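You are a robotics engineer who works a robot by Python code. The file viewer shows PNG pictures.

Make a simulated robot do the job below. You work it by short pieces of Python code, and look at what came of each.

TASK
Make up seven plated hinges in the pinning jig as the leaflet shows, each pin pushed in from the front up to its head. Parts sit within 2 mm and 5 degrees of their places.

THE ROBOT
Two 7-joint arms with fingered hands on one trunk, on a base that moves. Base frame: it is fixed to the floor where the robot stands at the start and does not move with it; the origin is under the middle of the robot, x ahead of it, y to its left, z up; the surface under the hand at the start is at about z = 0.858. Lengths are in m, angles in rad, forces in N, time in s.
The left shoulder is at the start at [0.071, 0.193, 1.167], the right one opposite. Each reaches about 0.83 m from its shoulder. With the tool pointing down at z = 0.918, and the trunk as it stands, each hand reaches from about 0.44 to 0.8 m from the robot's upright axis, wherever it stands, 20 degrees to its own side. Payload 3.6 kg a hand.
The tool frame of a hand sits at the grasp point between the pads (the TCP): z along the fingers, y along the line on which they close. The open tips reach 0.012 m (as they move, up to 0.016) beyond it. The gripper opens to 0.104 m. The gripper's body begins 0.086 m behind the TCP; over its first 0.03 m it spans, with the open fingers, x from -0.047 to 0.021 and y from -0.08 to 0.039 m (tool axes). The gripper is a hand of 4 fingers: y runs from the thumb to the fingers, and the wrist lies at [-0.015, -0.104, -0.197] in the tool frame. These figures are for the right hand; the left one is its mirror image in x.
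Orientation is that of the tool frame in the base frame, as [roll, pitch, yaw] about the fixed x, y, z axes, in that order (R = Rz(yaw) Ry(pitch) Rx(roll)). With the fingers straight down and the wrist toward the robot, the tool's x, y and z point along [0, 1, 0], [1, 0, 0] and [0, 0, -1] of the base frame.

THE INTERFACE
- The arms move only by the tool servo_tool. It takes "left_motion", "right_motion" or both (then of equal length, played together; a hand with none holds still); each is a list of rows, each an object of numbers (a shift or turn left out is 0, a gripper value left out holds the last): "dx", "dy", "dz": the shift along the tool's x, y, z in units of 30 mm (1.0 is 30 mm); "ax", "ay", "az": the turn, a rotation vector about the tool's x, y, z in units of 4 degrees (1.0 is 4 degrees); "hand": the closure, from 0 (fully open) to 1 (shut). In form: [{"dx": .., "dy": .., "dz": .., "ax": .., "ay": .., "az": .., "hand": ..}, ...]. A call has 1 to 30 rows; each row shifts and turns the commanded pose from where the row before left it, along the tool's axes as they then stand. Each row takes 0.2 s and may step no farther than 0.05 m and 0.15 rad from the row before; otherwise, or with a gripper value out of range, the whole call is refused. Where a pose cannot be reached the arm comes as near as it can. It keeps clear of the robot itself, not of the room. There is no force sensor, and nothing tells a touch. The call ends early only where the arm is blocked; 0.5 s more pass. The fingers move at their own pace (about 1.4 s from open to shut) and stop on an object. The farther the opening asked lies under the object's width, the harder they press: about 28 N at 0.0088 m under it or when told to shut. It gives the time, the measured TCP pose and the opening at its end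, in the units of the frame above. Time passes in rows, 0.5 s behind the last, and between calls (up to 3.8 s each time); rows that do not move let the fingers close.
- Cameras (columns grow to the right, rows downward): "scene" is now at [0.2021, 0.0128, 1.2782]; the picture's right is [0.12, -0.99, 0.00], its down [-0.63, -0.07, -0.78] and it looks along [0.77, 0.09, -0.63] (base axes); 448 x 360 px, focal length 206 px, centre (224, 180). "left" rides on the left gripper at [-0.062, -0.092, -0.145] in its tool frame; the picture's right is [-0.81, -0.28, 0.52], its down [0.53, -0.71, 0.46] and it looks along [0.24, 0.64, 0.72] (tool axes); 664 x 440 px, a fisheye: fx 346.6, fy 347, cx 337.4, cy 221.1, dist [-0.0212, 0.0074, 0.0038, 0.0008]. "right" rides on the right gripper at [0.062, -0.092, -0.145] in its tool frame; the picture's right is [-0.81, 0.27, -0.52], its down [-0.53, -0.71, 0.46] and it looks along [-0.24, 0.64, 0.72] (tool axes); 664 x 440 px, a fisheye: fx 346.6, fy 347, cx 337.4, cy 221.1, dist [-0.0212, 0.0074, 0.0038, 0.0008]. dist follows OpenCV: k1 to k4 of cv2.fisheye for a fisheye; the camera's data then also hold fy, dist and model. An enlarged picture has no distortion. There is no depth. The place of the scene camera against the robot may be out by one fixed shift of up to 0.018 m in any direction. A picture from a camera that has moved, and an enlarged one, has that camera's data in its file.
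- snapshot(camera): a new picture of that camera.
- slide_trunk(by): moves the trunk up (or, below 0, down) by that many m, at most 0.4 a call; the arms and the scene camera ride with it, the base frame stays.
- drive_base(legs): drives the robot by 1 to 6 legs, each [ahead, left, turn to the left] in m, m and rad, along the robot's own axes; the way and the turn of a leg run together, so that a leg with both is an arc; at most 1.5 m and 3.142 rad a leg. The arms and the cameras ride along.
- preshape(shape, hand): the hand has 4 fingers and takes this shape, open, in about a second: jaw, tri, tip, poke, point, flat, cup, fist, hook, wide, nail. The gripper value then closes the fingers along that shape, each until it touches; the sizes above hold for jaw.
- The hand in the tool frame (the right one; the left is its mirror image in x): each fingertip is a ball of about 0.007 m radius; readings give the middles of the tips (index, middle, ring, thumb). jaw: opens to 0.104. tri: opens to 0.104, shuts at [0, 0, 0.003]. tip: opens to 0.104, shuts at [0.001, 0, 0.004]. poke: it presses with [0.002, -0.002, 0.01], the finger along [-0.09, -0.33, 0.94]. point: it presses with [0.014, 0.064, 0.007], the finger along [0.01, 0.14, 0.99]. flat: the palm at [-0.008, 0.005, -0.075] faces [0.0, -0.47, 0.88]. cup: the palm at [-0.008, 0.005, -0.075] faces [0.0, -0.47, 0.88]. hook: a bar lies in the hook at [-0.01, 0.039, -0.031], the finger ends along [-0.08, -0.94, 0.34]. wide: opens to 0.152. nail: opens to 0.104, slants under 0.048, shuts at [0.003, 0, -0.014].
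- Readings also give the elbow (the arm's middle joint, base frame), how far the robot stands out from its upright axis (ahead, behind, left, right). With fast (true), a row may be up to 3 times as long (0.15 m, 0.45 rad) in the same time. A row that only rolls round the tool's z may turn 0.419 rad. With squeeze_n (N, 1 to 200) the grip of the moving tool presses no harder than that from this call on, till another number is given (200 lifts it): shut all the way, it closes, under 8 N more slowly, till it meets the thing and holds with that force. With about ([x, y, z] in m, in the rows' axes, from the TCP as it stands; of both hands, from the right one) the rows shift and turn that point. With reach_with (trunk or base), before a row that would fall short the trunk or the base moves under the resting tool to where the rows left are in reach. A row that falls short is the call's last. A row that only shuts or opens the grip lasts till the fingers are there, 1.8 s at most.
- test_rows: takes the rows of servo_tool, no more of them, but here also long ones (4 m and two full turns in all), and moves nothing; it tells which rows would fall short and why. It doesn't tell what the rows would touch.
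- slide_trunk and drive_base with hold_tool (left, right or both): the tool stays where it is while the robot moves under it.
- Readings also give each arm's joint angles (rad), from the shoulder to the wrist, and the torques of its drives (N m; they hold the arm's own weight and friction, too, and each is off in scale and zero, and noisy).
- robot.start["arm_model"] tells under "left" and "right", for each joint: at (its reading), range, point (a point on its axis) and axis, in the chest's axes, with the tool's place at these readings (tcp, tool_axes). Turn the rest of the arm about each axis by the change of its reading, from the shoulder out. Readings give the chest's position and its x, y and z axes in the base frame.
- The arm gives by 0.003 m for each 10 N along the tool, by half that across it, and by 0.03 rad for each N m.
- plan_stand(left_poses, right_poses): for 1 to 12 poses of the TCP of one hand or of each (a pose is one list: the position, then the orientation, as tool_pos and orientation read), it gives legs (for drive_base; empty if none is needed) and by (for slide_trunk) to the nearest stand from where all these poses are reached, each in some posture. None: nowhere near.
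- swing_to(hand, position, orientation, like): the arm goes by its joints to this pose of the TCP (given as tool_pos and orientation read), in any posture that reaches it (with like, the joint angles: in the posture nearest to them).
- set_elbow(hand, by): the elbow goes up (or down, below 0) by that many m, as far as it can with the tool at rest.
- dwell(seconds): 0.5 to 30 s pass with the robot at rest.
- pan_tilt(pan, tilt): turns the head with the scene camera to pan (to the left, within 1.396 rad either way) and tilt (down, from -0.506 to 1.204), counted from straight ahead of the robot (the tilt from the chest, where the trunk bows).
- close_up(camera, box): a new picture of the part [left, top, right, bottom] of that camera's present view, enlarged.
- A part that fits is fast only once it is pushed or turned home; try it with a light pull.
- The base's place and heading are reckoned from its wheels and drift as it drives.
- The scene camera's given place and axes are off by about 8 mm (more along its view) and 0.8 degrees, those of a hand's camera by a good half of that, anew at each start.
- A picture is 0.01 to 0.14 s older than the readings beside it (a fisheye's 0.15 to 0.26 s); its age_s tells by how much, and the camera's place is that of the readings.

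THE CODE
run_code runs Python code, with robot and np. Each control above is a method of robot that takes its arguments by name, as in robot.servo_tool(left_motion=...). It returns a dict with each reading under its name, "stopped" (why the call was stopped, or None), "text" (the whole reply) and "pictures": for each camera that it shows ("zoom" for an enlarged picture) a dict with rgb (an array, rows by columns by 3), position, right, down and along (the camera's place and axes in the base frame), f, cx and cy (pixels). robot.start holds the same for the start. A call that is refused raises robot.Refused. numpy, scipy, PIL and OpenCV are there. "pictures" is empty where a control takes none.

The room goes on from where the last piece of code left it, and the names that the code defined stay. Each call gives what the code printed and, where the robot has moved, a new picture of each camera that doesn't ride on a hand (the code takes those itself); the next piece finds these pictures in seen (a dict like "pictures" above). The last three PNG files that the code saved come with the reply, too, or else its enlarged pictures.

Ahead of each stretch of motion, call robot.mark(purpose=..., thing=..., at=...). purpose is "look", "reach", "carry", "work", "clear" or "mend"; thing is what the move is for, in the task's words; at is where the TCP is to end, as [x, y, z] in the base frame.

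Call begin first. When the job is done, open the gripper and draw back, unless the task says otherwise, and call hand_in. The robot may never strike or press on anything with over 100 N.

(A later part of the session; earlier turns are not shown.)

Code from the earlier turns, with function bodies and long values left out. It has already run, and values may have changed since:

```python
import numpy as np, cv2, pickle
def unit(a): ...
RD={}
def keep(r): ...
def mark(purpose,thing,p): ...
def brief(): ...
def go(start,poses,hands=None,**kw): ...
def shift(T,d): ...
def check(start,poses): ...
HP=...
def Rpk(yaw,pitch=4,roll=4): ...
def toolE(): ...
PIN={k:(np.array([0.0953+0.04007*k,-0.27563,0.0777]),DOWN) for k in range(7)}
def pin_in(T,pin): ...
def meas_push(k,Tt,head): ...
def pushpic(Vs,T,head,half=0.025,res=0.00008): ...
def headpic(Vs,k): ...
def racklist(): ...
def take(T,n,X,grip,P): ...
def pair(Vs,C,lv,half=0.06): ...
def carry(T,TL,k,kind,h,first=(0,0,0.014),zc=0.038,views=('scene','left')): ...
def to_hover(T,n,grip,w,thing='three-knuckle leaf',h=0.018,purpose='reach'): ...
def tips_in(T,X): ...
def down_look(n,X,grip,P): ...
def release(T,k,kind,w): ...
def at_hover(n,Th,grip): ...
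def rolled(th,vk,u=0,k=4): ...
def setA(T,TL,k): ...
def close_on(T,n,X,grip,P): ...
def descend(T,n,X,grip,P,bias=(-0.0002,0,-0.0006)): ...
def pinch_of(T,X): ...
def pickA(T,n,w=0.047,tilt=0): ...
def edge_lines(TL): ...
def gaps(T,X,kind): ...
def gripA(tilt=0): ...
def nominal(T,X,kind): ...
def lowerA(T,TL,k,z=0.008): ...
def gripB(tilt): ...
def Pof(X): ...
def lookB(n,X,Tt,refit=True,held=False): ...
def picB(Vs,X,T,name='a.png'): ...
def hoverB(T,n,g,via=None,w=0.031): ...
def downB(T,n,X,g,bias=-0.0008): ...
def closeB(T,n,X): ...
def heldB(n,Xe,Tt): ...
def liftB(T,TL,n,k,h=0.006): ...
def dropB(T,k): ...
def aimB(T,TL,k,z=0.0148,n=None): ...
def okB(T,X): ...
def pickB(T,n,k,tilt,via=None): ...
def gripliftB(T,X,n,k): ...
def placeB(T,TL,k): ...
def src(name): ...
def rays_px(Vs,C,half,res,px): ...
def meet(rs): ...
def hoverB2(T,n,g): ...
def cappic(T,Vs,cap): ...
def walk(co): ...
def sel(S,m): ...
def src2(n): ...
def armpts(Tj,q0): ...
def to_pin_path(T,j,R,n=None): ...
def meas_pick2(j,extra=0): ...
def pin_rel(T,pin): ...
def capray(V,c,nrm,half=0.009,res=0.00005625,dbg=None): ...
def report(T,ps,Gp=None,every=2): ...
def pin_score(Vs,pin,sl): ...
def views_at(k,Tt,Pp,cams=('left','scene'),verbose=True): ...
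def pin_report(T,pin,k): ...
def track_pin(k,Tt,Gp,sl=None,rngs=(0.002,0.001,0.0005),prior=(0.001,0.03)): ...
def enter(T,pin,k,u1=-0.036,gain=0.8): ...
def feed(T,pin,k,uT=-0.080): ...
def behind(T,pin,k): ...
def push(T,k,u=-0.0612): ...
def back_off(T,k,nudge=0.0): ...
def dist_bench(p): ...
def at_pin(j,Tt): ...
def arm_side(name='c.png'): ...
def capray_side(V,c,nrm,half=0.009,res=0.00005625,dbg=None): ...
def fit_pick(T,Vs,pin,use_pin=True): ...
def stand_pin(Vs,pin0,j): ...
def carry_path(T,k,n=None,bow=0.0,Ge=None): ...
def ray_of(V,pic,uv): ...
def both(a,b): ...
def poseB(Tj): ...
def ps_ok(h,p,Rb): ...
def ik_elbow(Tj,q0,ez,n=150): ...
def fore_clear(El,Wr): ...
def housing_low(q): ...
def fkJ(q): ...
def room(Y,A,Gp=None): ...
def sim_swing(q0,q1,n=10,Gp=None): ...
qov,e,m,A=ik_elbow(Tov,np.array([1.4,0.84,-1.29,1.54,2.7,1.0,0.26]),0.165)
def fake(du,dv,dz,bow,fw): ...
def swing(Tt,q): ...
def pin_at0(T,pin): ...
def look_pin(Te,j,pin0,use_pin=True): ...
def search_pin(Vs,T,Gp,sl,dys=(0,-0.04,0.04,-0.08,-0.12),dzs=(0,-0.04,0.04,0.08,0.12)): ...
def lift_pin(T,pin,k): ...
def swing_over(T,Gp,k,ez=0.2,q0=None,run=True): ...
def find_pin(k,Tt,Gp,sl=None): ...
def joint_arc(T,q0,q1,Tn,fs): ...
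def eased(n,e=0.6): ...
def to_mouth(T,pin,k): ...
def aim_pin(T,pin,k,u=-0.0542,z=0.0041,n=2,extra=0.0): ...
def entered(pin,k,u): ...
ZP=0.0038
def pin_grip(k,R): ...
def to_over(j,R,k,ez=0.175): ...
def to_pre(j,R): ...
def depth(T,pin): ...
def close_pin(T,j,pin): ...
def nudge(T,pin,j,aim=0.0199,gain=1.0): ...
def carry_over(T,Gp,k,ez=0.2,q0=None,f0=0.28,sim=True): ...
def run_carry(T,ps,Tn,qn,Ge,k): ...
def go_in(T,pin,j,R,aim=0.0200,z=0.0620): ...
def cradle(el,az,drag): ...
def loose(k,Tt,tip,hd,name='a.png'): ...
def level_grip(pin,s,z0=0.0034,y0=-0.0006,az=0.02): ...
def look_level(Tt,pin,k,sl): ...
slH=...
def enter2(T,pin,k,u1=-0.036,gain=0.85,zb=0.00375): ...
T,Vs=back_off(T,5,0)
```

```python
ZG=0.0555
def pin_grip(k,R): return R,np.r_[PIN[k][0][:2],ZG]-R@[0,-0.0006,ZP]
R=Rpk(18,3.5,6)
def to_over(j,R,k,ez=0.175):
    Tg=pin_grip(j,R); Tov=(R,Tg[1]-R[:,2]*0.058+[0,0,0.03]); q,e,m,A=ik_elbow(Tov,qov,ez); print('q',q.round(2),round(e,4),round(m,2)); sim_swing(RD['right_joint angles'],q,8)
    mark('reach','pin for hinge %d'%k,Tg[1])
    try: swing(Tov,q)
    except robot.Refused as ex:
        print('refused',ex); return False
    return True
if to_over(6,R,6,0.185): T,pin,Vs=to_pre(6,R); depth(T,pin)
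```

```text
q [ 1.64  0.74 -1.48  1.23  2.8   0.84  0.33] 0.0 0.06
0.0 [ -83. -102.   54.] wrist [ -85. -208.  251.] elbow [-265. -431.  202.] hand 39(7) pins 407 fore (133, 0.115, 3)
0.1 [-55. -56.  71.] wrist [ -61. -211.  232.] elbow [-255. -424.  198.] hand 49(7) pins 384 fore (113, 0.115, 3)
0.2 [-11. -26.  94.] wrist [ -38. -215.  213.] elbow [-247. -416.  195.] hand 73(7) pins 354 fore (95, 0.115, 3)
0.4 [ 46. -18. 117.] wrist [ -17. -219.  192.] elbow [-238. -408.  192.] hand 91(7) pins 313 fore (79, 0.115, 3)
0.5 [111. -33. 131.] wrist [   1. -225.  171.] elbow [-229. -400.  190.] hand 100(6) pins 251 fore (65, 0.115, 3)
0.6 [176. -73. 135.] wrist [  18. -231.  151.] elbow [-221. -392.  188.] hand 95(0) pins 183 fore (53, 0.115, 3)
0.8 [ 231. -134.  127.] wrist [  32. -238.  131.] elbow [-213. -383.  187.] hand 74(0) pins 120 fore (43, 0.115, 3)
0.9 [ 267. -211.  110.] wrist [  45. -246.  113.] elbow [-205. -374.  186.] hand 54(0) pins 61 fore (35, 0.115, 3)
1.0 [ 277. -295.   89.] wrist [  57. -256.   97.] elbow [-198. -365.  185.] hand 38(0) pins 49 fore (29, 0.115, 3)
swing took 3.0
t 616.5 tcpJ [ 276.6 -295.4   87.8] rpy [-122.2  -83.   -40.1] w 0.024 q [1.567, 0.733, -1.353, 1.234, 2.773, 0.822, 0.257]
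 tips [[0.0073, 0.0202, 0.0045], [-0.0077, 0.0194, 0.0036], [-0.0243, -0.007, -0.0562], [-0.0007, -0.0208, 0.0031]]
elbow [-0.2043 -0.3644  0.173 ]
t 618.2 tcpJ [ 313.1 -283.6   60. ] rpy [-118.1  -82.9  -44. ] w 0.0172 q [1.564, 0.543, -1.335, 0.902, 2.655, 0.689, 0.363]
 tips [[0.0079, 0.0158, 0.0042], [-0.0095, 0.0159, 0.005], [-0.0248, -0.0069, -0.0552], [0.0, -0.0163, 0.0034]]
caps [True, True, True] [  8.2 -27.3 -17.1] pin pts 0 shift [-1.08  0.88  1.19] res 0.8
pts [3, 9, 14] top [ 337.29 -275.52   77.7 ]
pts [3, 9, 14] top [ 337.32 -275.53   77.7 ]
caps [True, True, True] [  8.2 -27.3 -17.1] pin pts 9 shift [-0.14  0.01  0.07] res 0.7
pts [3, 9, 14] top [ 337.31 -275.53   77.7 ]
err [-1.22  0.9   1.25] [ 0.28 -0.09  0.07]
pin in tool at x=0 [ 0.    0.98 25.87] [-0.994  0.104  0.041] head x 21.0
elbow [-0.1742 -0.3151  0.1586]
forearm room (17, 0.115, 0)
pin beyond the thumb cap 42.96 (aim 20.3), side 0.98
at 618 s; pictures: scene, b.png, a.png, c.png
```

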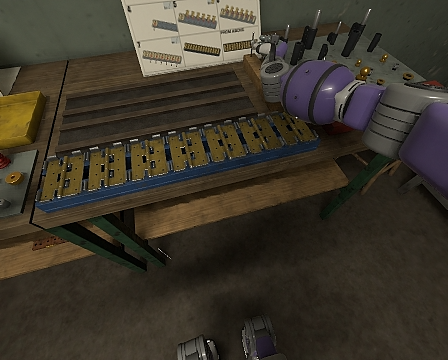

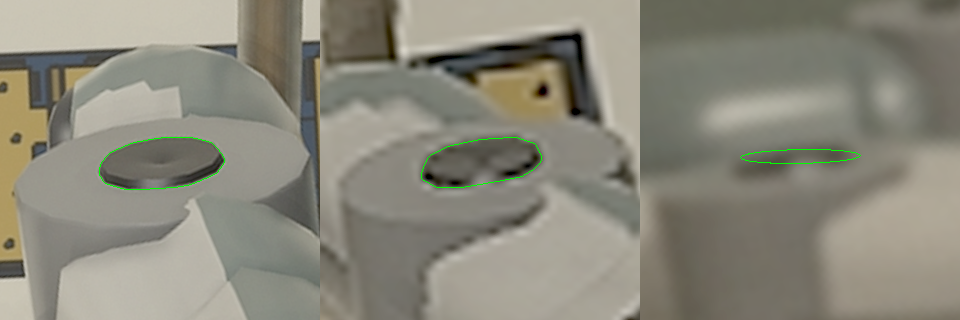

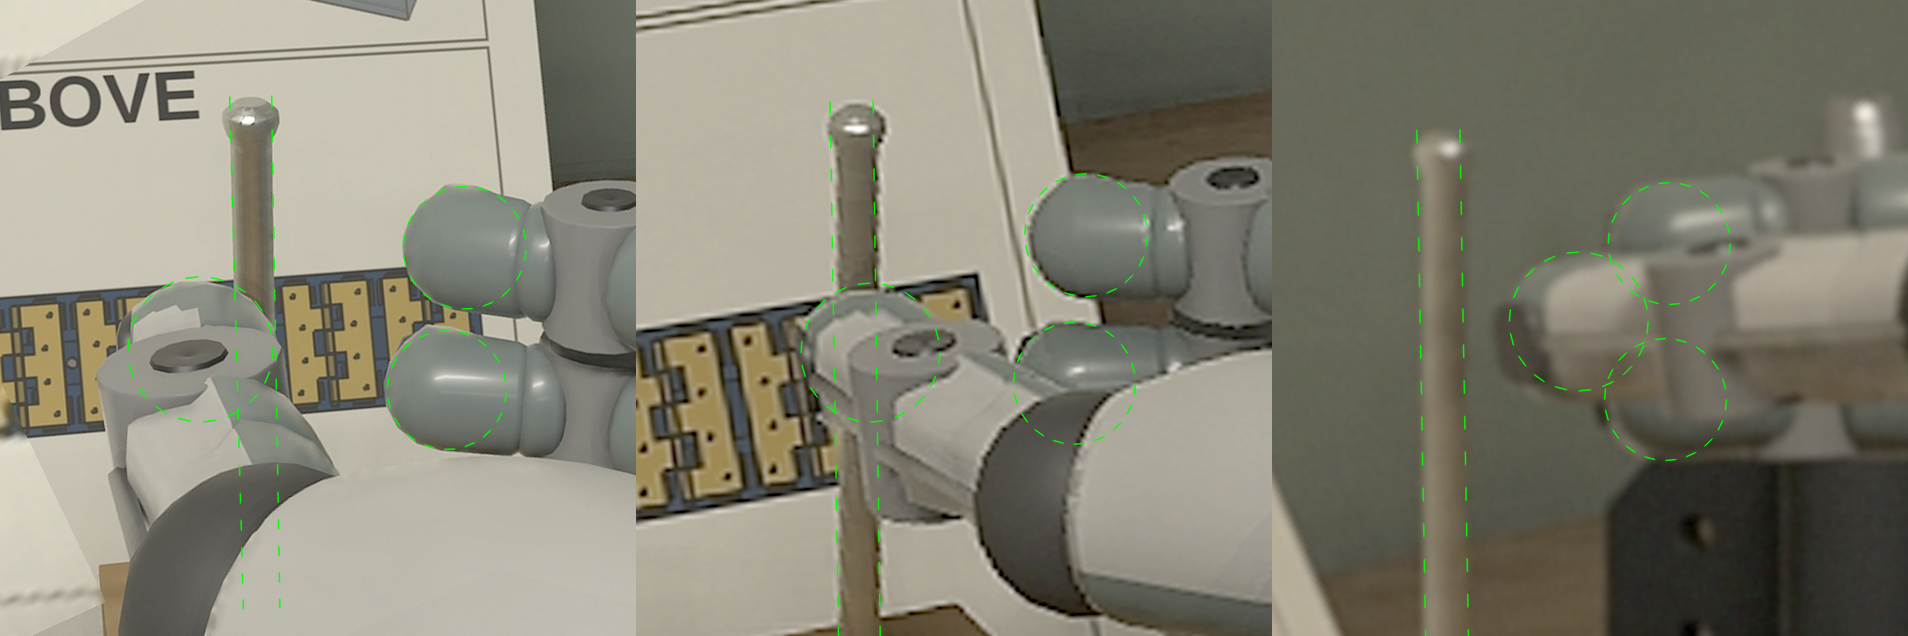

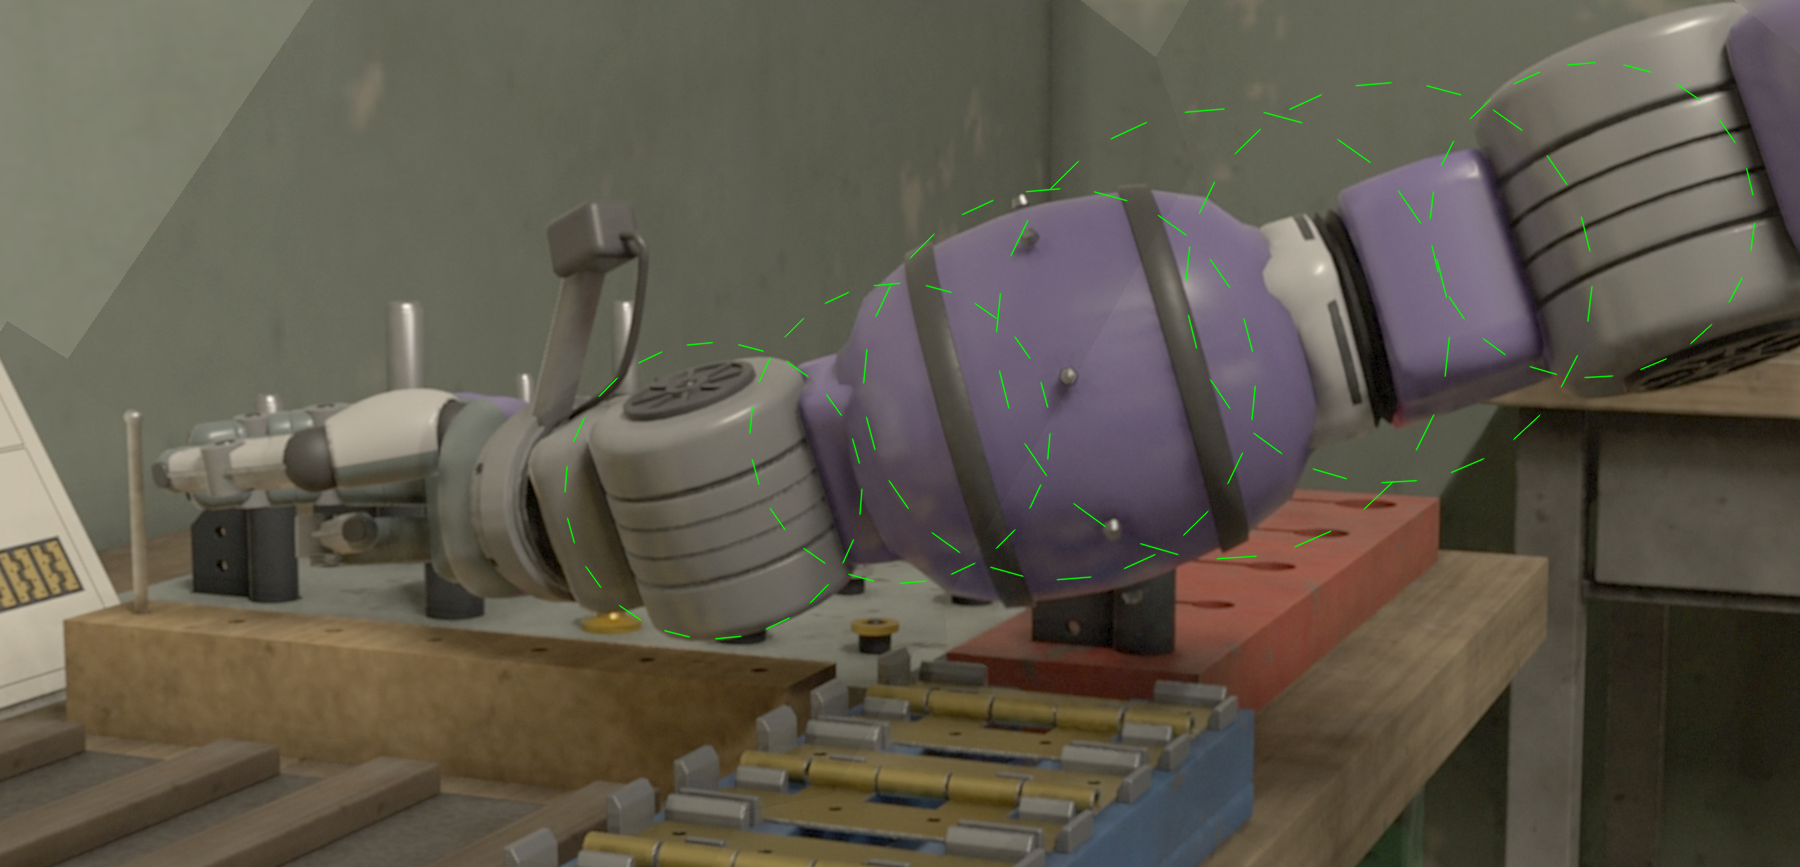

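```python
T,pin,Vs=go_in(T,pin,6,R,aim=0.0203,z=0.0545)
```

```text
t 619.7 tcpJ [ 335.6 -277.7   56.9] rpy [-121.7  -83.2  -40.4] w 0.0172 q [1.597, 0.415, -1.33, 0.661, 2.576, 0.59, 0.429]
 tips [[0.0079, 0.0158, 0.0042], [-0.0086, 0.0152, 0.004], [-0.0248, -0.0069, -0.0552], [0.0, -0.0163, 0.0034]]
caps [True, True, True] [  8.2 -27.3 -17.1] pin pts 0 shift [-0.46 -0.2  -0.09] res 0.1
pts [3, 8, 14] top [ 335.93 -275.18   77.7 ]
pts [3, 8, 14] top [ 335.93 -275.19   77.7 ]
caps [True, True, True] [  8.2 -27.3 -17.1] pin pts 8 shift [ 0.06 -0.05 -0.02] res 0.2
pts [3, 8, 14] top [ 335.97 -275.24   77.7 ]
err [-0.4  -0.25 -0.1 ] [-0.23 -0.01  0.1 ]
pin in tool at x=0 [ 0.   -1.24  2.74] [-0.993  0.104  0.058] head x 23.2
elbow [-0.1573 -0.2736  0.1588]
pin beyond the thumb cap 19.82 (aim 20.3), side -1.24
at 620 s; pictures: scene, b.png, a.png
```

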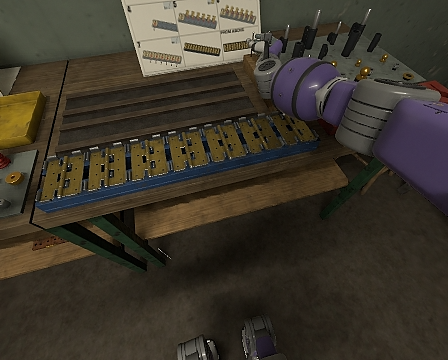

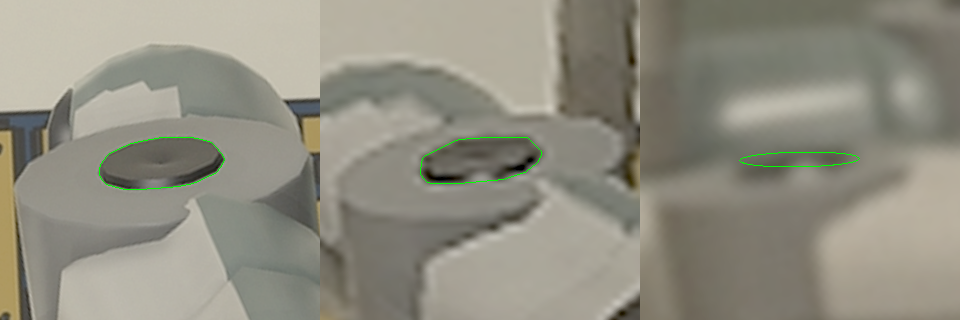

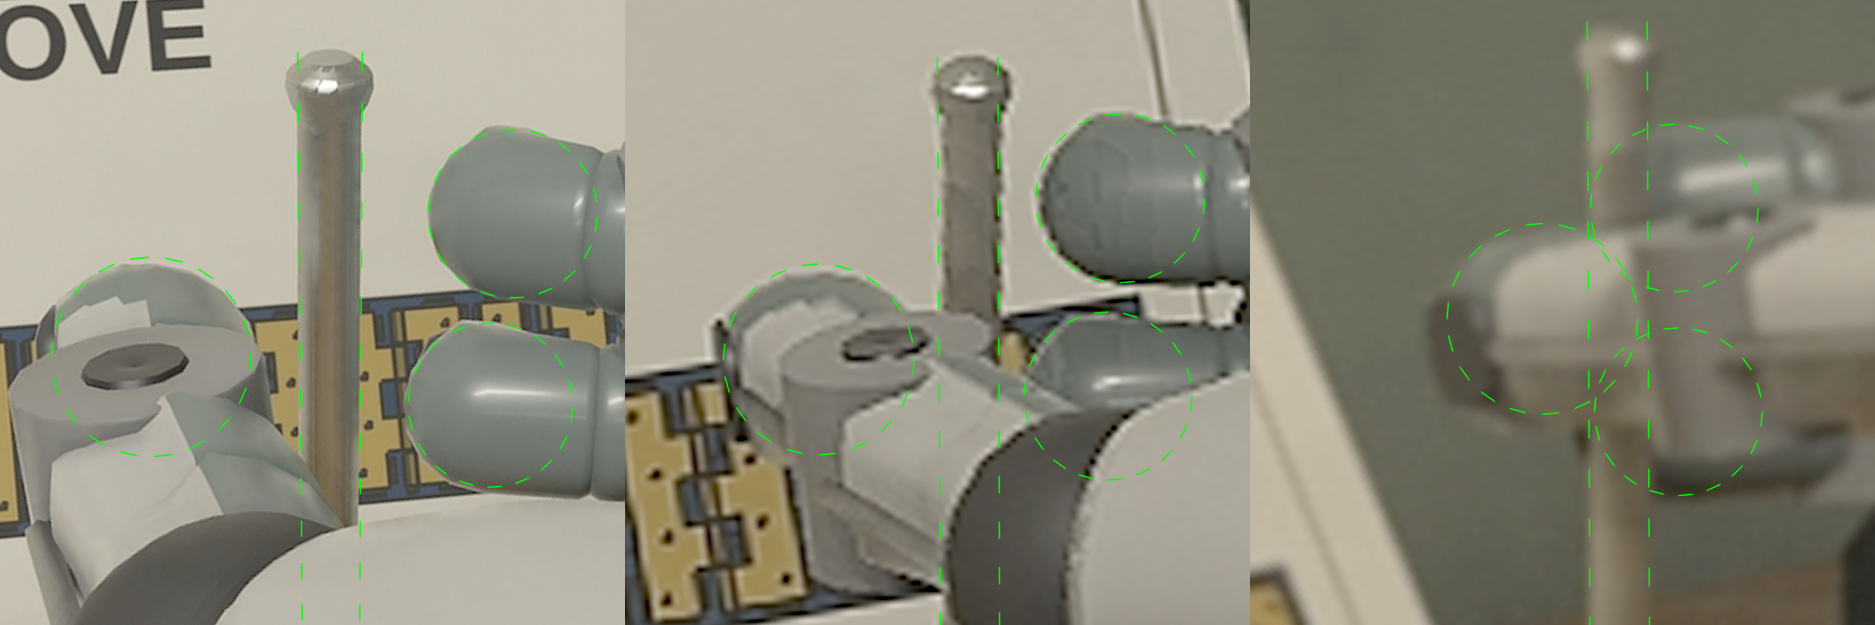

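```python
T,pin,Vs,d=nudge(T,pin,6,aim=0.02035)
```

```text
t 620.8 tcpJ [ 335.5 -277.7   56.8] rpy [-122.8  -83.2  -39.4] w 0.0172 q [1.597, 0.415, -1.33, 0.661, 2.576, 0.59, 0.429]
 tips [[0.0079, 0.0158, 0.0042], [-0.0086, 0.0152, 0.004], [-0.0248, -0.0069, -0.0552], [0.0, -0.0163, 0.0034]]
caps [True, True, True] [  8.2 -27.3 -17.1] pin pts 0 shift [ 0.62 -0.39 -0.02] res 1.0
pts [3, 9, 14] top [ 337.21 -275.6    77.7 ]
pts [3, 9, 14] top [ 337.28 -275.64   77.7 ]
caps [True, True, True] [  8.2 -27.3 -17.1] pin pts 8 shift [ 0.03 -0.07 -0.  ] res 1.0
pts [3, 9, 14] top [ 337.33 -275.7    77.7 ]
err [ 0.65 -0.46 -0.02] [-0.06  0.13 -0.11]
pin in tool at x=0 [ 0.   -0.61  3.64] [-0.994  0.094  0.048] head x 23.3
pin beyond the thumb cap 20.74 (aim 20.3), side -0.61
at 621 s; pictures: scene, b.png, a.png
```

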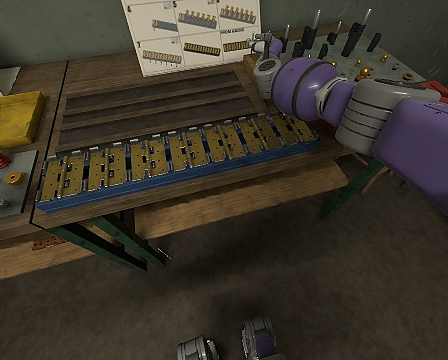

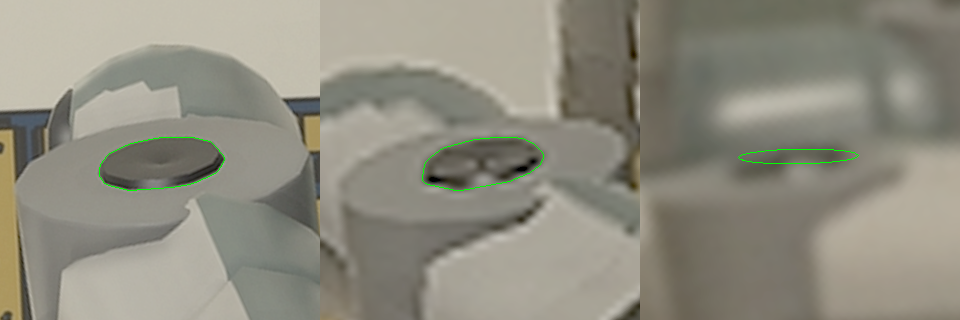

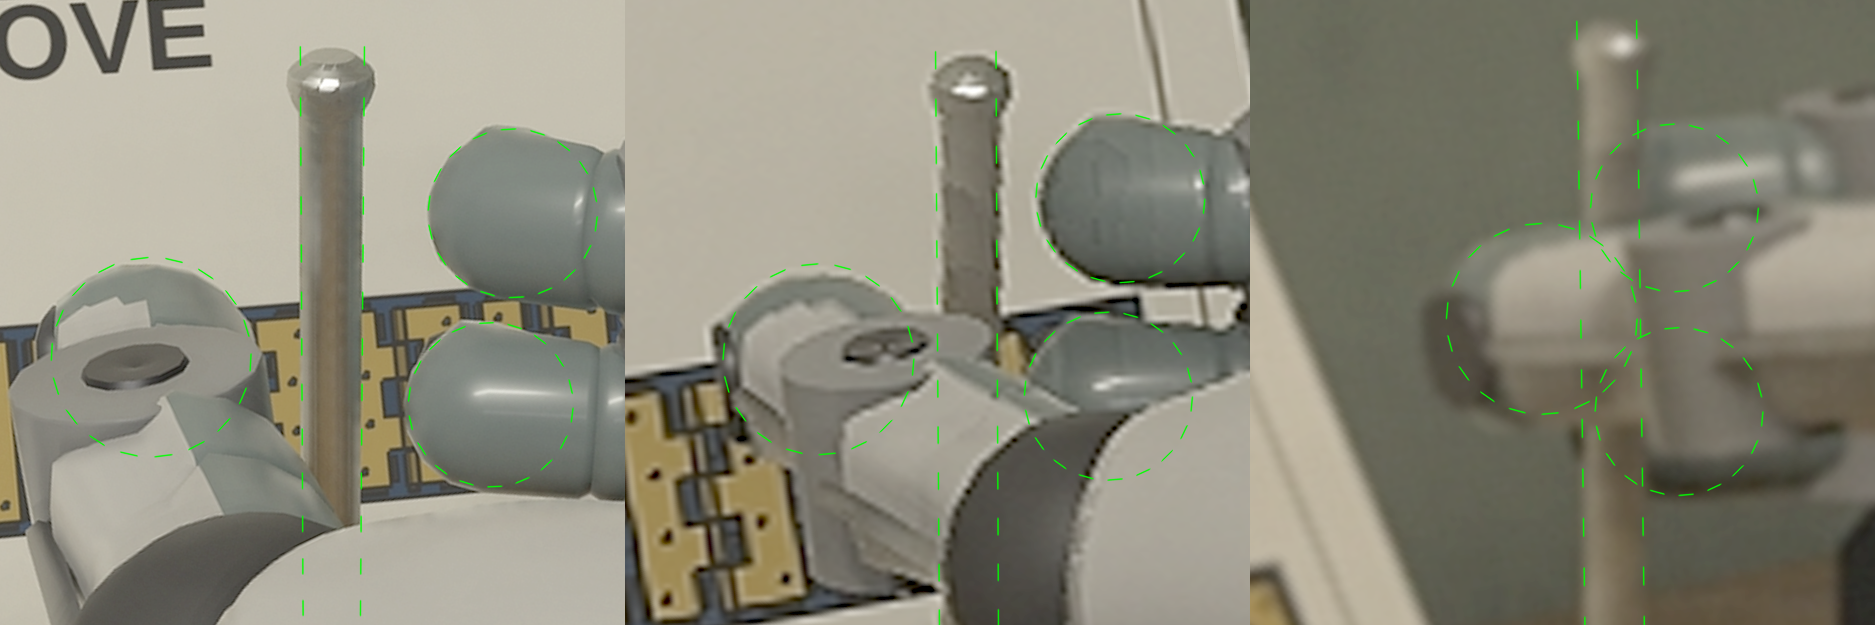

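```python
Tpre_=(T[0].copy(),T[1].copy()); pinpre=pin
T,pin,Vs,d=close_pin(T,6,pin); print('with the tool as before:'); pin_rel(Tpre_,pin)
```

```text
t 622.5 tcpJ [ 335.4 -277.9   56.9] rpy [-123.2  -83.2  -39. ] w 0.0009 q [1.597, 0.417, -1.33, 0.661, 2.576, 0.59, 0.429]
 tips [[0.0077, 0.0055, 0.003], [-0.0092, 0.0073, 0.0052], [-0.0248, -0.0069, -0.0601], [0.0, -0.0088, 0.0033]]
caps [True, True, True] [  8.2 -19.3 -16.1] pin pts 0 shift [-0.93 -0.11  0.5 ] res 0.8
pts [3, 9, 14] top [ 338.73 -275.33   77.7 ]
pts [3, 9, 14] top [ 338.61 -275.31   77.7 ]
err [-0.93 -0.11  0.5 ] [-0.08 -0.01  0.  ]
pin in tool at x=0 [ 0.   -0.41  5.57] [-0.995  0.092  0.033] head x 22.9
pin beyond the thumb cap 21.63 (aim 20.3), side -0.41
with the tool as before:
pin in tool at x=0 [ 0.   -0.6   4.64] [-0.995  0.094  0.033] head x 23.4
at 623 s; pictures: scene, b.png, a.png
```

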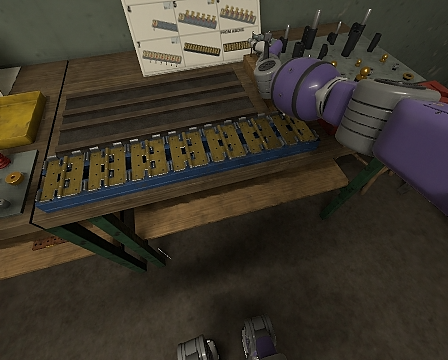

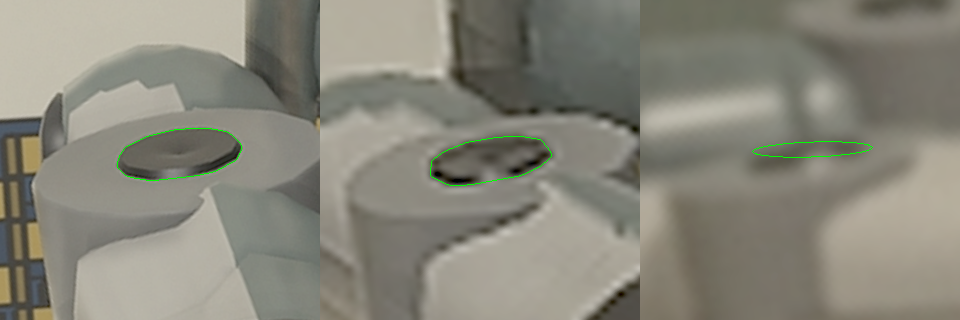

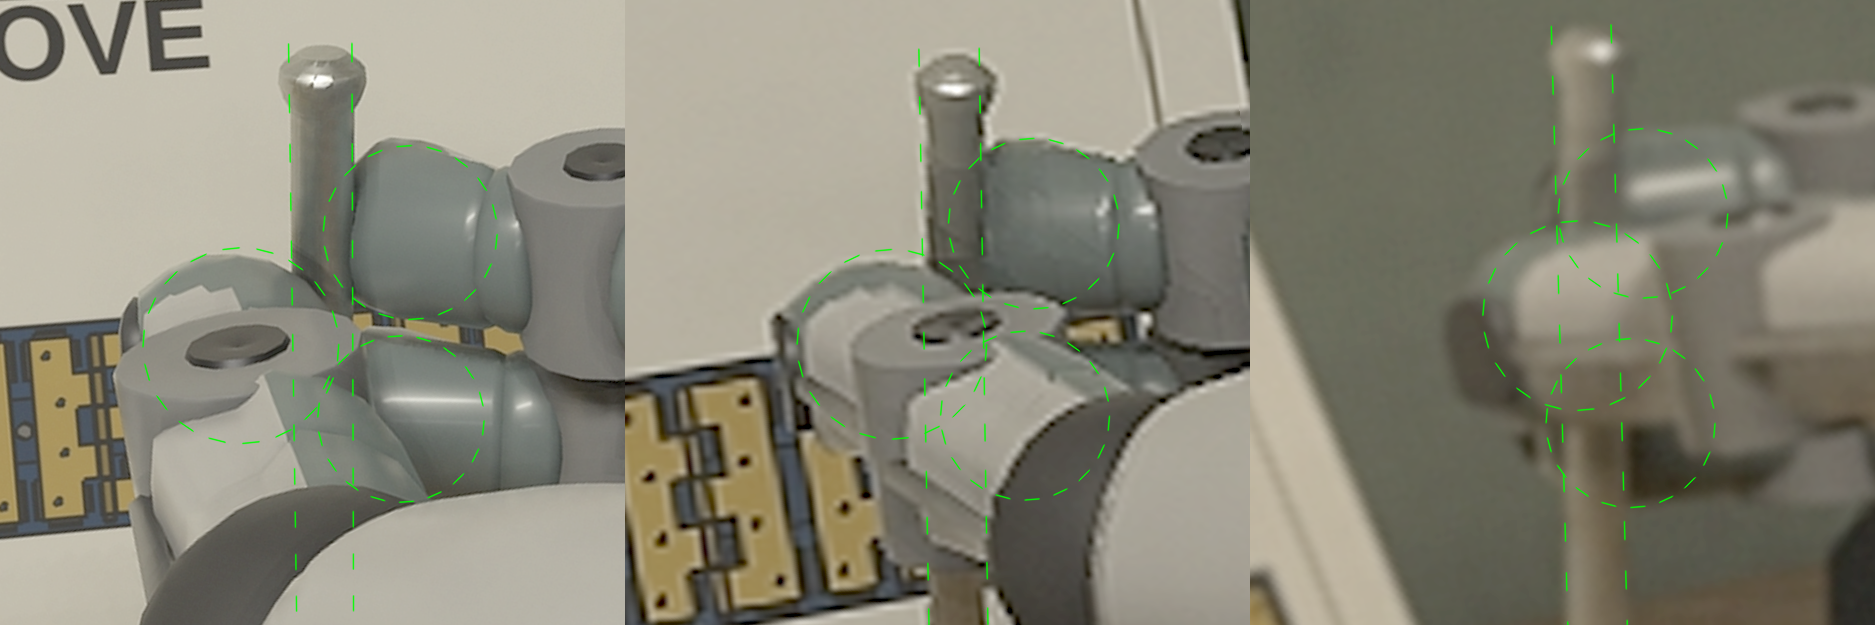

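```python
T,pin,Vs=lift_pin(T,pin,6); Gp=pin_in(T,pin)
qi=[1.36,1.12,-0.83,1.98,1.76,-1.25,-0.9]
Ge,Tn,qn,ps=carry_over(T,Gp,6,ez=0.195)
```

```text
t 624.5 tcpJ [ 335.1 -278.5  107.9] rpy [-121.4  -83.2  -40.8] w 0.0007 q [1.646, 0.51, -1.293, 0.862, 2.766, 0.658, 0.199]
 tips [[0.009, 0.0066, 0.0039], [-0.0083, 0.0055, 0.004], [-0.0242, -0.0039, -0.0658], [0.0017, -0.009, 0.0027]]
score 39 of 42
pin [('scene', 18, 18, 4.54), ('left', 24, 17, 4.94)]
pin in tool at x=0 [ 0.   -1.77  4.19] [-0.998 -0.066  0.02 ] head x 23.1
tip [ 330.  -262.2   24.1]
q [ 1.37  1.08 -0.81  1.94  1.77 -1.31 -0.94] 0.0 0.58
0.0 [ 335. -278.  108.] wrist [ 115. -238.  115.] elbow [-162. -303.  177.] hand 72(0) pins 19 fore (54, 0.115, 0) tip [ 339. -263.   25.]
0.1 [ 328. -228.  118.] wrist [ 104. -244.  123.] elbow [-171. -319.  175.] hand 73(0) pins 4 fore (47, 0.115, 3) tip [ 330. -224.   33.]
0.2 [ 306. -180.  127.] wrist [  92. -249.  132.] elbow [-182. -335.  173.] hand 78(0) pins 44 fore (38, 0.115, 3) tip [ 311. -189.   43.]
0.3 [ 272. -140.  133.] wrist [  79. -255.  144.] elbow [-193. -351.  172.] hand 87(0) pins 89 fore (31, 0.115, 3) tip [ 285. -161.   53.]
0.4 [ 228. -108.  134.] wrist [  65. -261.  157.] elbow [-205. -366.  172.] hand 95(0) pins 133 fore (29, 0.115, 3) tip [ 253. -139.   60.]
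0.5 [178. -87. 129.] wrist [  49. -266.  172.] elbow [-218. -380.  173.] hand 89(0) pins 179 fore (31, 0.115, 3) tip [ 217. -125.   64.]
0.6 [126. -79. 118.] wrist [  32. -270.  187.] elbow [-231. -394.  176.] hand 88(0) pins 225 fore (38, 0.115, 3) tip [ 179. -119.   65.]
0.7 [ 75. -84. 101.] wrist [  13. -274.  204.] elbow [-244. -406.  179.] hand 77(7) pins 268 fore (50, 0.115, 3) tip [ 141. -121.   63.]
0.8 [  28. -103.   83.] wrist [  -7. -277.  220.] elbow [-258. -418.  183.] hand 60(7) pins 306 fore (66, 0.115, 3) tip [ 104. -131.   59.]
0.9 [ -14. -133.   66.] wrist [ -29. -278.  237.] elbow [-272. -430.  189.] hand 45(7) pins 335 fore (85, 0.115, 3) tip [  68. -149.   54.]
1.0 [ -49. -173.   54.] wrist [ -52. -277.  253.] elbow [-286. -440.  195.] hand 33(7) pins 364 fore (106, 0.115, 3) tip [  35. -174.   50.]
at 625 s; pictures: scene, a.png, b.png
```

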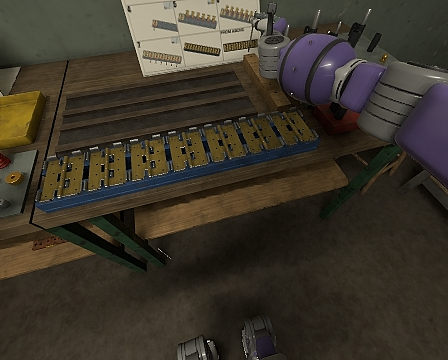

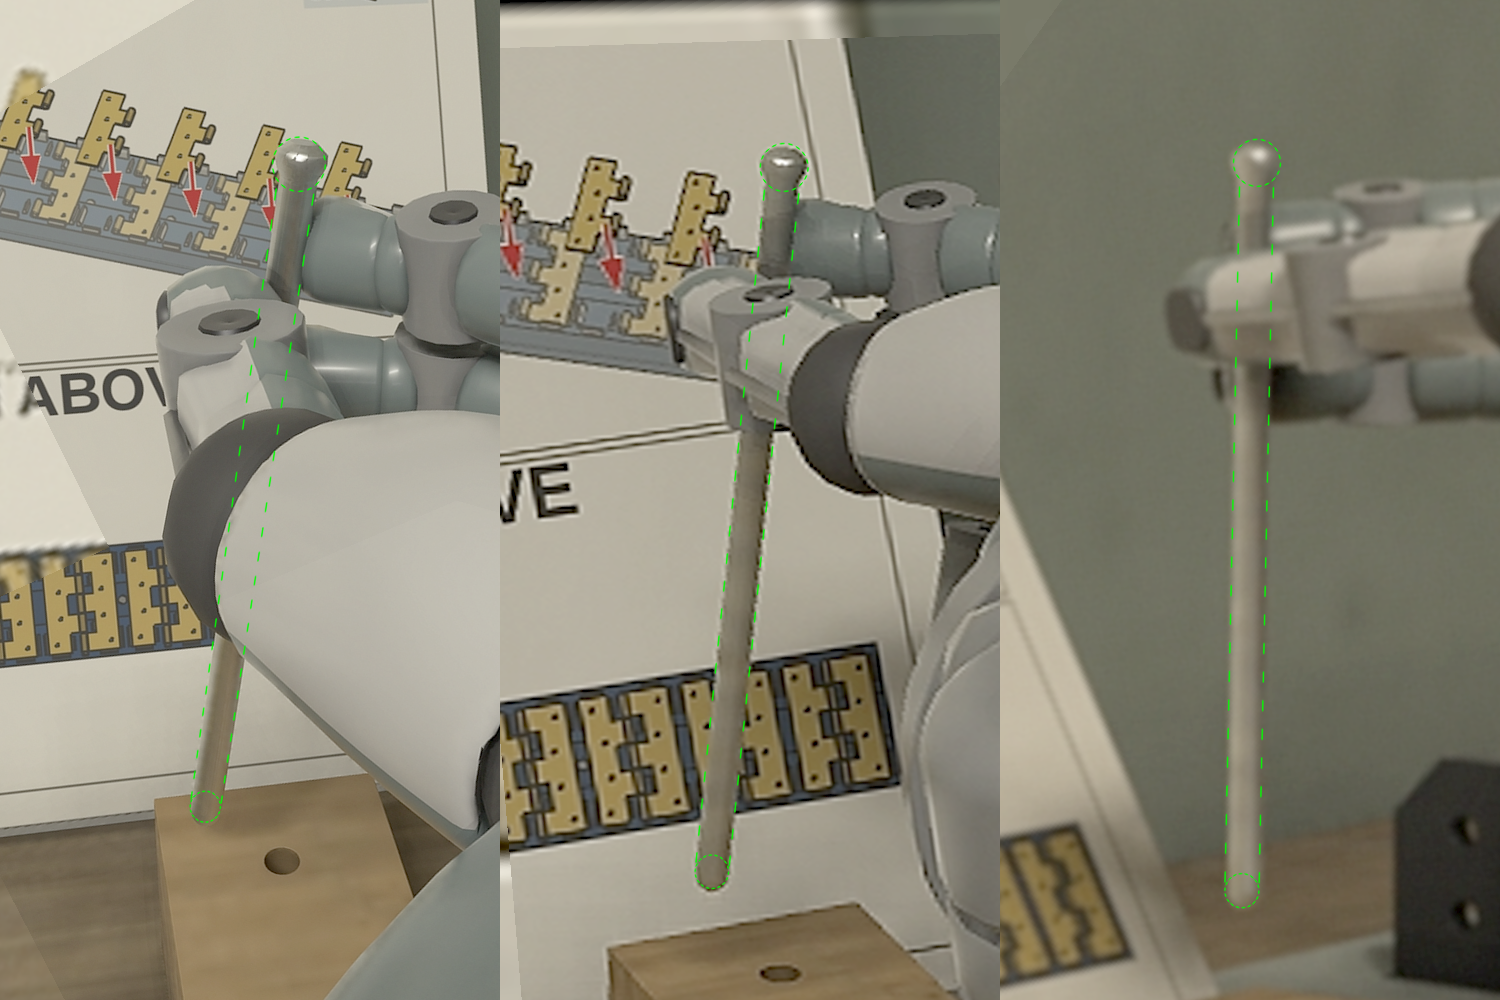

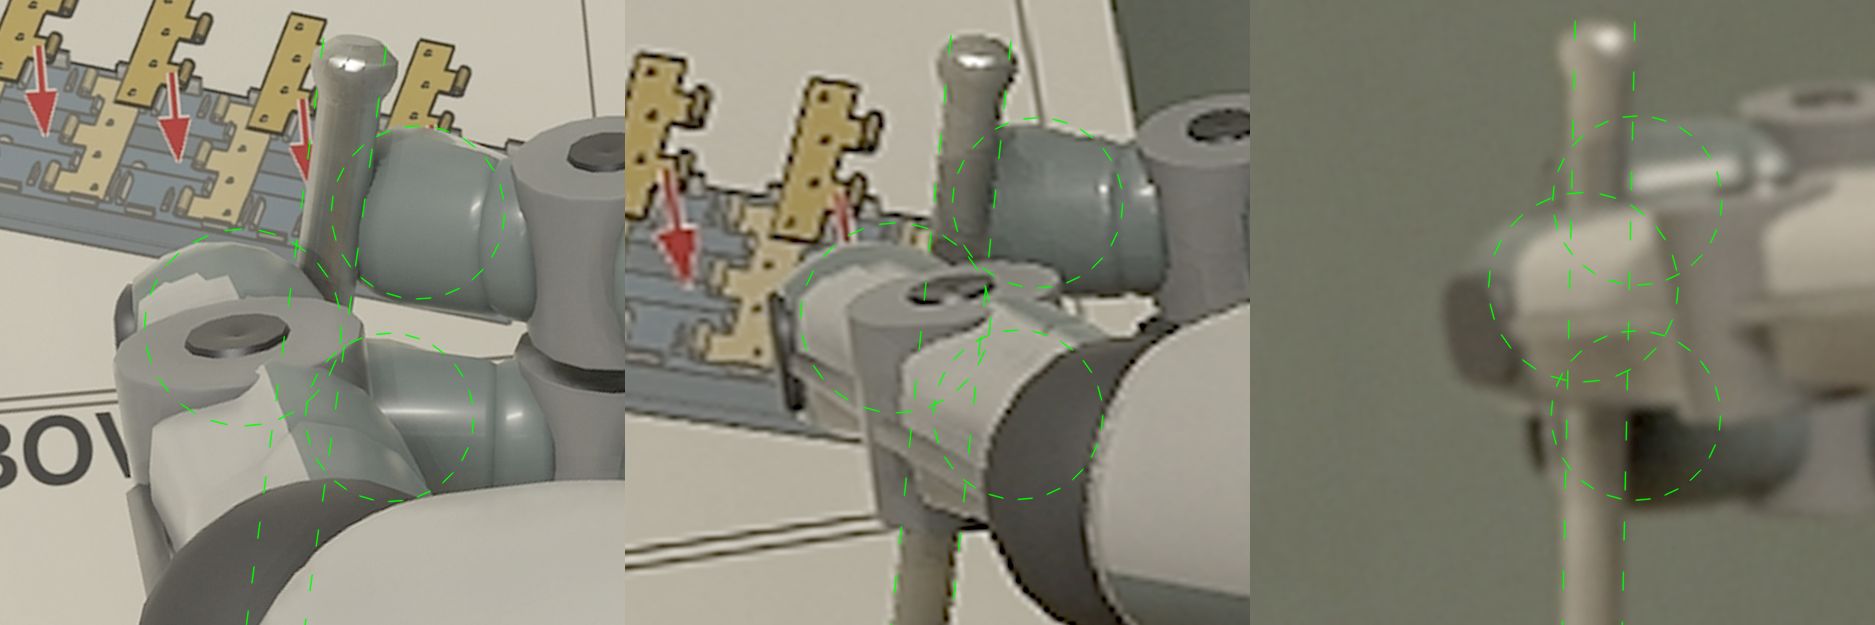

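```python
del PIN[6]
Gq=(Gp[0],unit(Gp[1]+[0,0,-0.05]))
Ge,Tn,qn,ps=carry_over(T,Gq,6,ez=0.215)
def run_carry(T,ps,Tn,qn,Ge,k):
    assert check(T,ps); go(T,ps); brief()
    swing(Tn,qn); keep(robot.dwell(seconds=0.5))
    return find_pin(k,shift(toolE(),[-0.002,0.0005,0]),Ge,[np.r_[np.arange(0.008,0.018,0.002),np.arange(0.085,0.102,0.003)],slH[1],slH[2]])
T,pin,Vs=run_carry(T,ps,Tn,qn,Ge,6)
```

```text
q [ 1.52  1.1  -1.    1.89  1.85 -1.27 -0.95] 0.0 0.62
0.0 [ 335. -278.  108.] wrist [ 115. -238.  115.] elbow [-162. -303.  177.] hand 72(0) pins 9000 fore (54, 0.115, 0) tip [ 334. -265.   24.]
0.1 [ 329. -230.  121.] wrist [ 105. -245.  126.] elbow [-170. -320.  178.] hand 77(0) pins 9000 fore (46, 0.115, 3) tip [ 327. -230.   37.]
0.2 [ 309. -184.  132.] wrist [  95. -251.  138.] elbow [-179. -336.  180.] hand 84(0) pins 9000 fore (37, 0.115, 3) tip [ 311. -198.   49.]
0.3 [ 276. -144.  137.] wrist [  83. -257.  150.] elbow [-190. -352.  182.] hand 94(0) pins 9000 fore (31, 0.115, 3) tip [ 287. -171.   58.]
0.4 [ 234. -112.  137.] wrist [  70. -262.  164.] elbow [-200. -367.  184.] hand 97(0) pins 9000 fore (28, 0.115, 3) tip [ 256. -150.   65.]
0.5 [185. -91. 130.] wrist [  55. -267.  179.] elbow [-212. -382.  188.] hand 92(0) pins 9000 fore (31, 0.115, 3) tip [ 222. -136.   69.]
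0.6 [134. -83. 117.] wrist [  38. -271.  193.] elbow [-224. -395.  192.] hand 91(0) pins 9000 fore (38, 0.115, 3) tip [ 185. -129.   69.]
0.7 [ 82. -88. 100.] wrist [  20. -274.  208.] elbow [-237. -408.  197.] hand 77(7) pins 9000 fore (50, 0.115, 3) tip [ 147. -129.   66.]
0.8 [  33. -105.   82.] wrist [   1. -276.  223.] elbow [-250. -420.  202.] hand 57(7) pins 9000 fore (65, 0.115, 3) tip [ 108. -137.   61.]
0.9 [ -11. -134.   65.] wrist [ -20. -277.  238.] elbow [-264. -432.  208.] hand 44(7) pins 9000 fore (83, 0.115, 3) tip [  71. -152.   55.]
1.0 [ -49. -173.   53.] wrist [ -42. -277.  252.] elbow [-278. -442.  215.] hand 32(7) pins 9000 fore (103, 0.115, 3) tip [  35. -174.   50.]
t 627.3 tcpJ [ 284.4 -151.3  138. ] rpy [133.5 -66.  102.1] w 0.0008 q [1.649, 0.681, -1.285, 1.148, 2.334, 0.14, 0.105]
 tips [[0.009, 0.0066, 0.0039], [-0.0083, 0.0055, 0.004], [-0.0242, -0.0039, -0.0658], [0.0002, -0.0097, 0.0025]]
swing took 2.6
t 629.9 tcpJ [ -50.2 -172.1   52.8] rpy [ 180.     3.6 -178. ] w 0.0008 q [1.494, 1.089, -0.956, 1.901, 1.833, -1.293, -0.941]
 tips [[0.009, 0.0066, 0.0039], [-0.0083, 0.0055, 0.004], [-0.0242, -0.0039, -0.0658], [0.0002, -0.0097, 0.0025]]
elbow [-0.2781 -0.4408  0.2109]
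tool err [1.42 0.18 1.69] [-0.07  0.03 -0.15]
vs reading [-0.58  0.68  1.69] [-0.07  0.03 -0.15]
score 32 of 41
pin [('right', 11, 9, 4.84), ('left', 21, 16, 4.84), ('scene', 5, 3, 4.84)]
in tool [ 0.   -1.63  4.45] [-0.9963 -0.0801  0.0318] | tip [33.38 -2.14 50.26] dir [ 0.9984 -0.0484  0.0279]
at 630 s; pictures: scene, a.png
```

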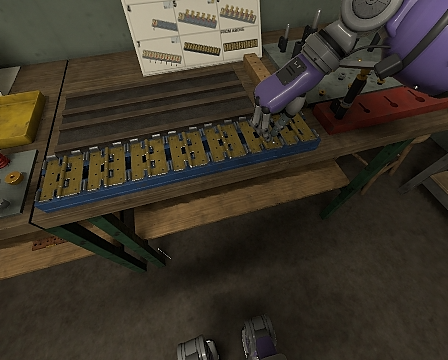

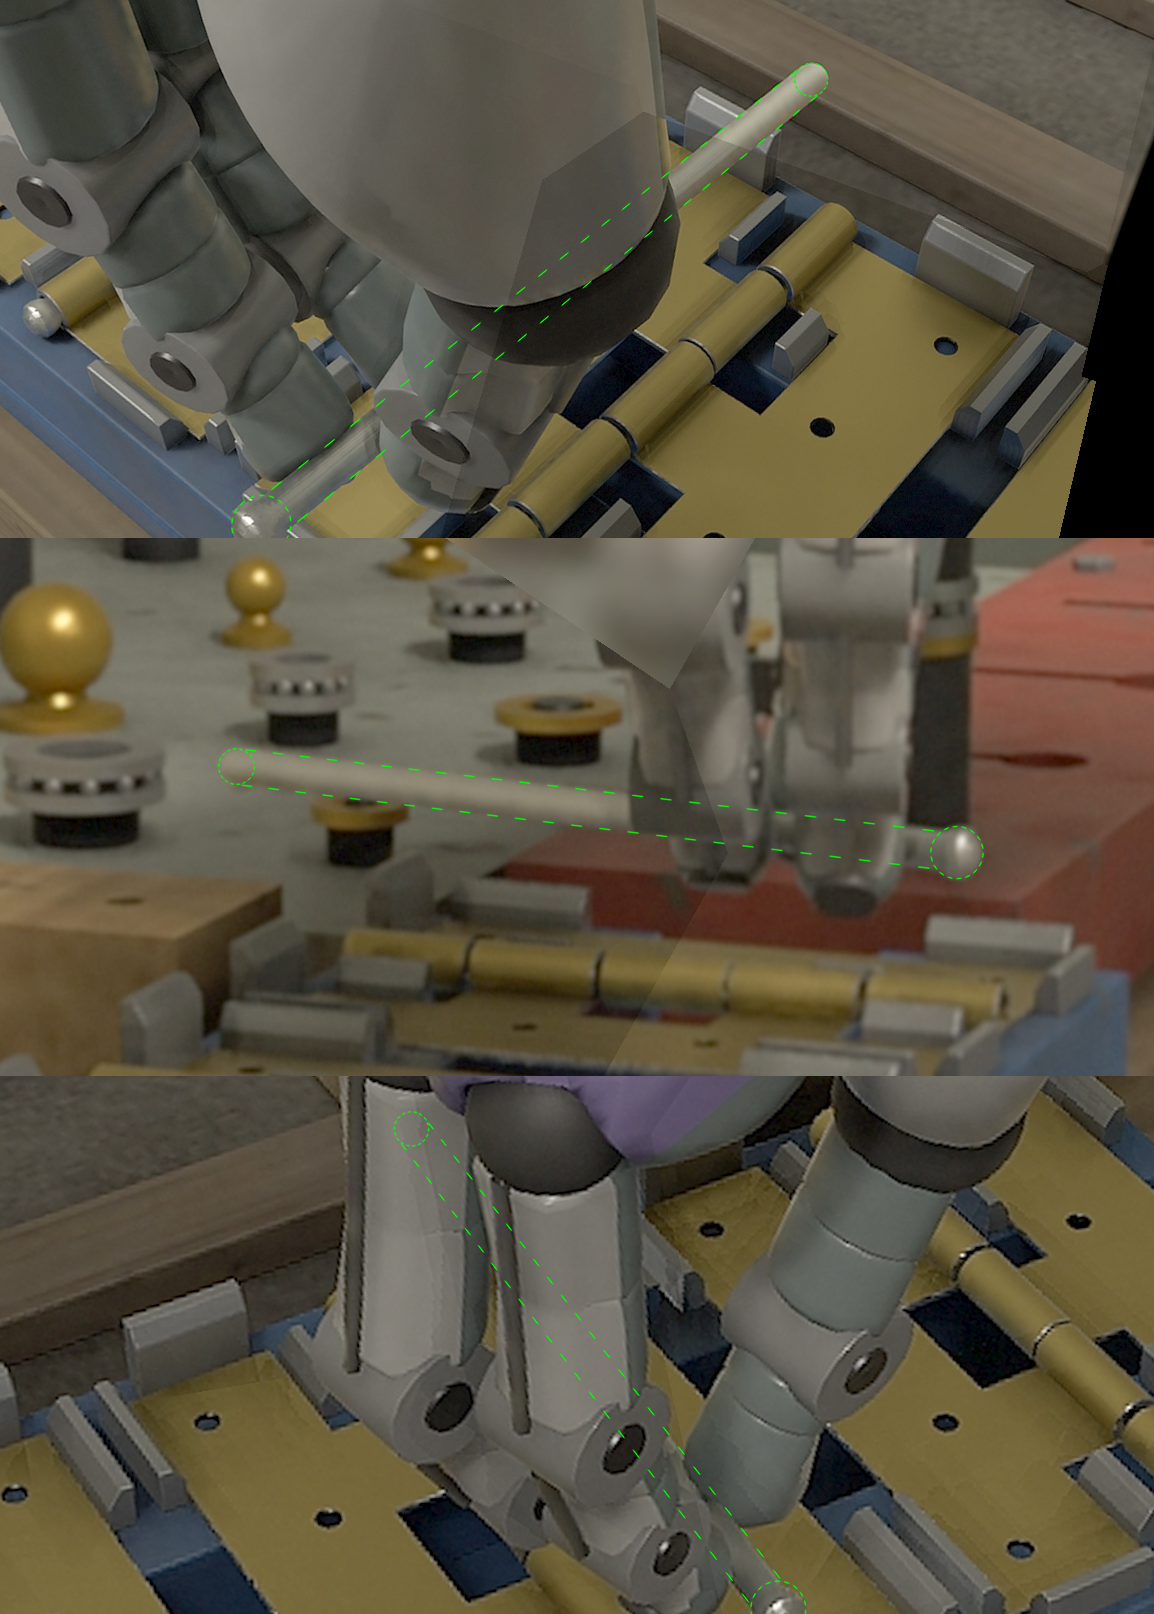

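```python
T,pin,Vs=to_mouth(T,pin,6)
```

```text
[[25.0, -2.0, 49.0], [12.0, -2.0, 47.0], [-6.0, -1.0, 44.0], [-25.0, -1.0, 41.0], [-44.0, -0.0, 36.0], [-57.0, -0.0, 24.0], [-63.0, -0.0, 13.0], [-62.0, 0.0, 5.0], [-59.0, 0.0, 4.0], [-55.0, 0.0, 4.0]]
t 633.3 tcpJ [-137.7 -174.3    9.2] rpy [ 179.9    1.8 -175.3] w 0.0008 q [1.281, 1.295, -0.969, 2.175, 1.82, -1.114, -0.965]
 tips [[0.009, 0.0066, 0.0039], [-0.0083, 0.0055, 0.004], [-0.0242, -0.0039, -0.0658], [0.0002, -0.0097, 0.0025]]
elbow [-0.3377 -0.4697  0.2187]
tool err [ 0.17 -0.23 -0.55] [ 0.22  0.18 -0.18]
vs reading [-1.4   0.98  0.68] [ 0.07  0.14 -0.25]
pin [('right', 12, 11, 4.46), ('left', 19, 16, 4.94), ('scene', 3, 3, 4.69)]
in tool [ 0.   -1.47  4.7 ] [-0.9962 -0.082   0.0283] | tip [-55.05  -0.48   3.32] dir [ 1.     -0.0051  0.0004]
at 633 s; pictures: scene, a.png
```

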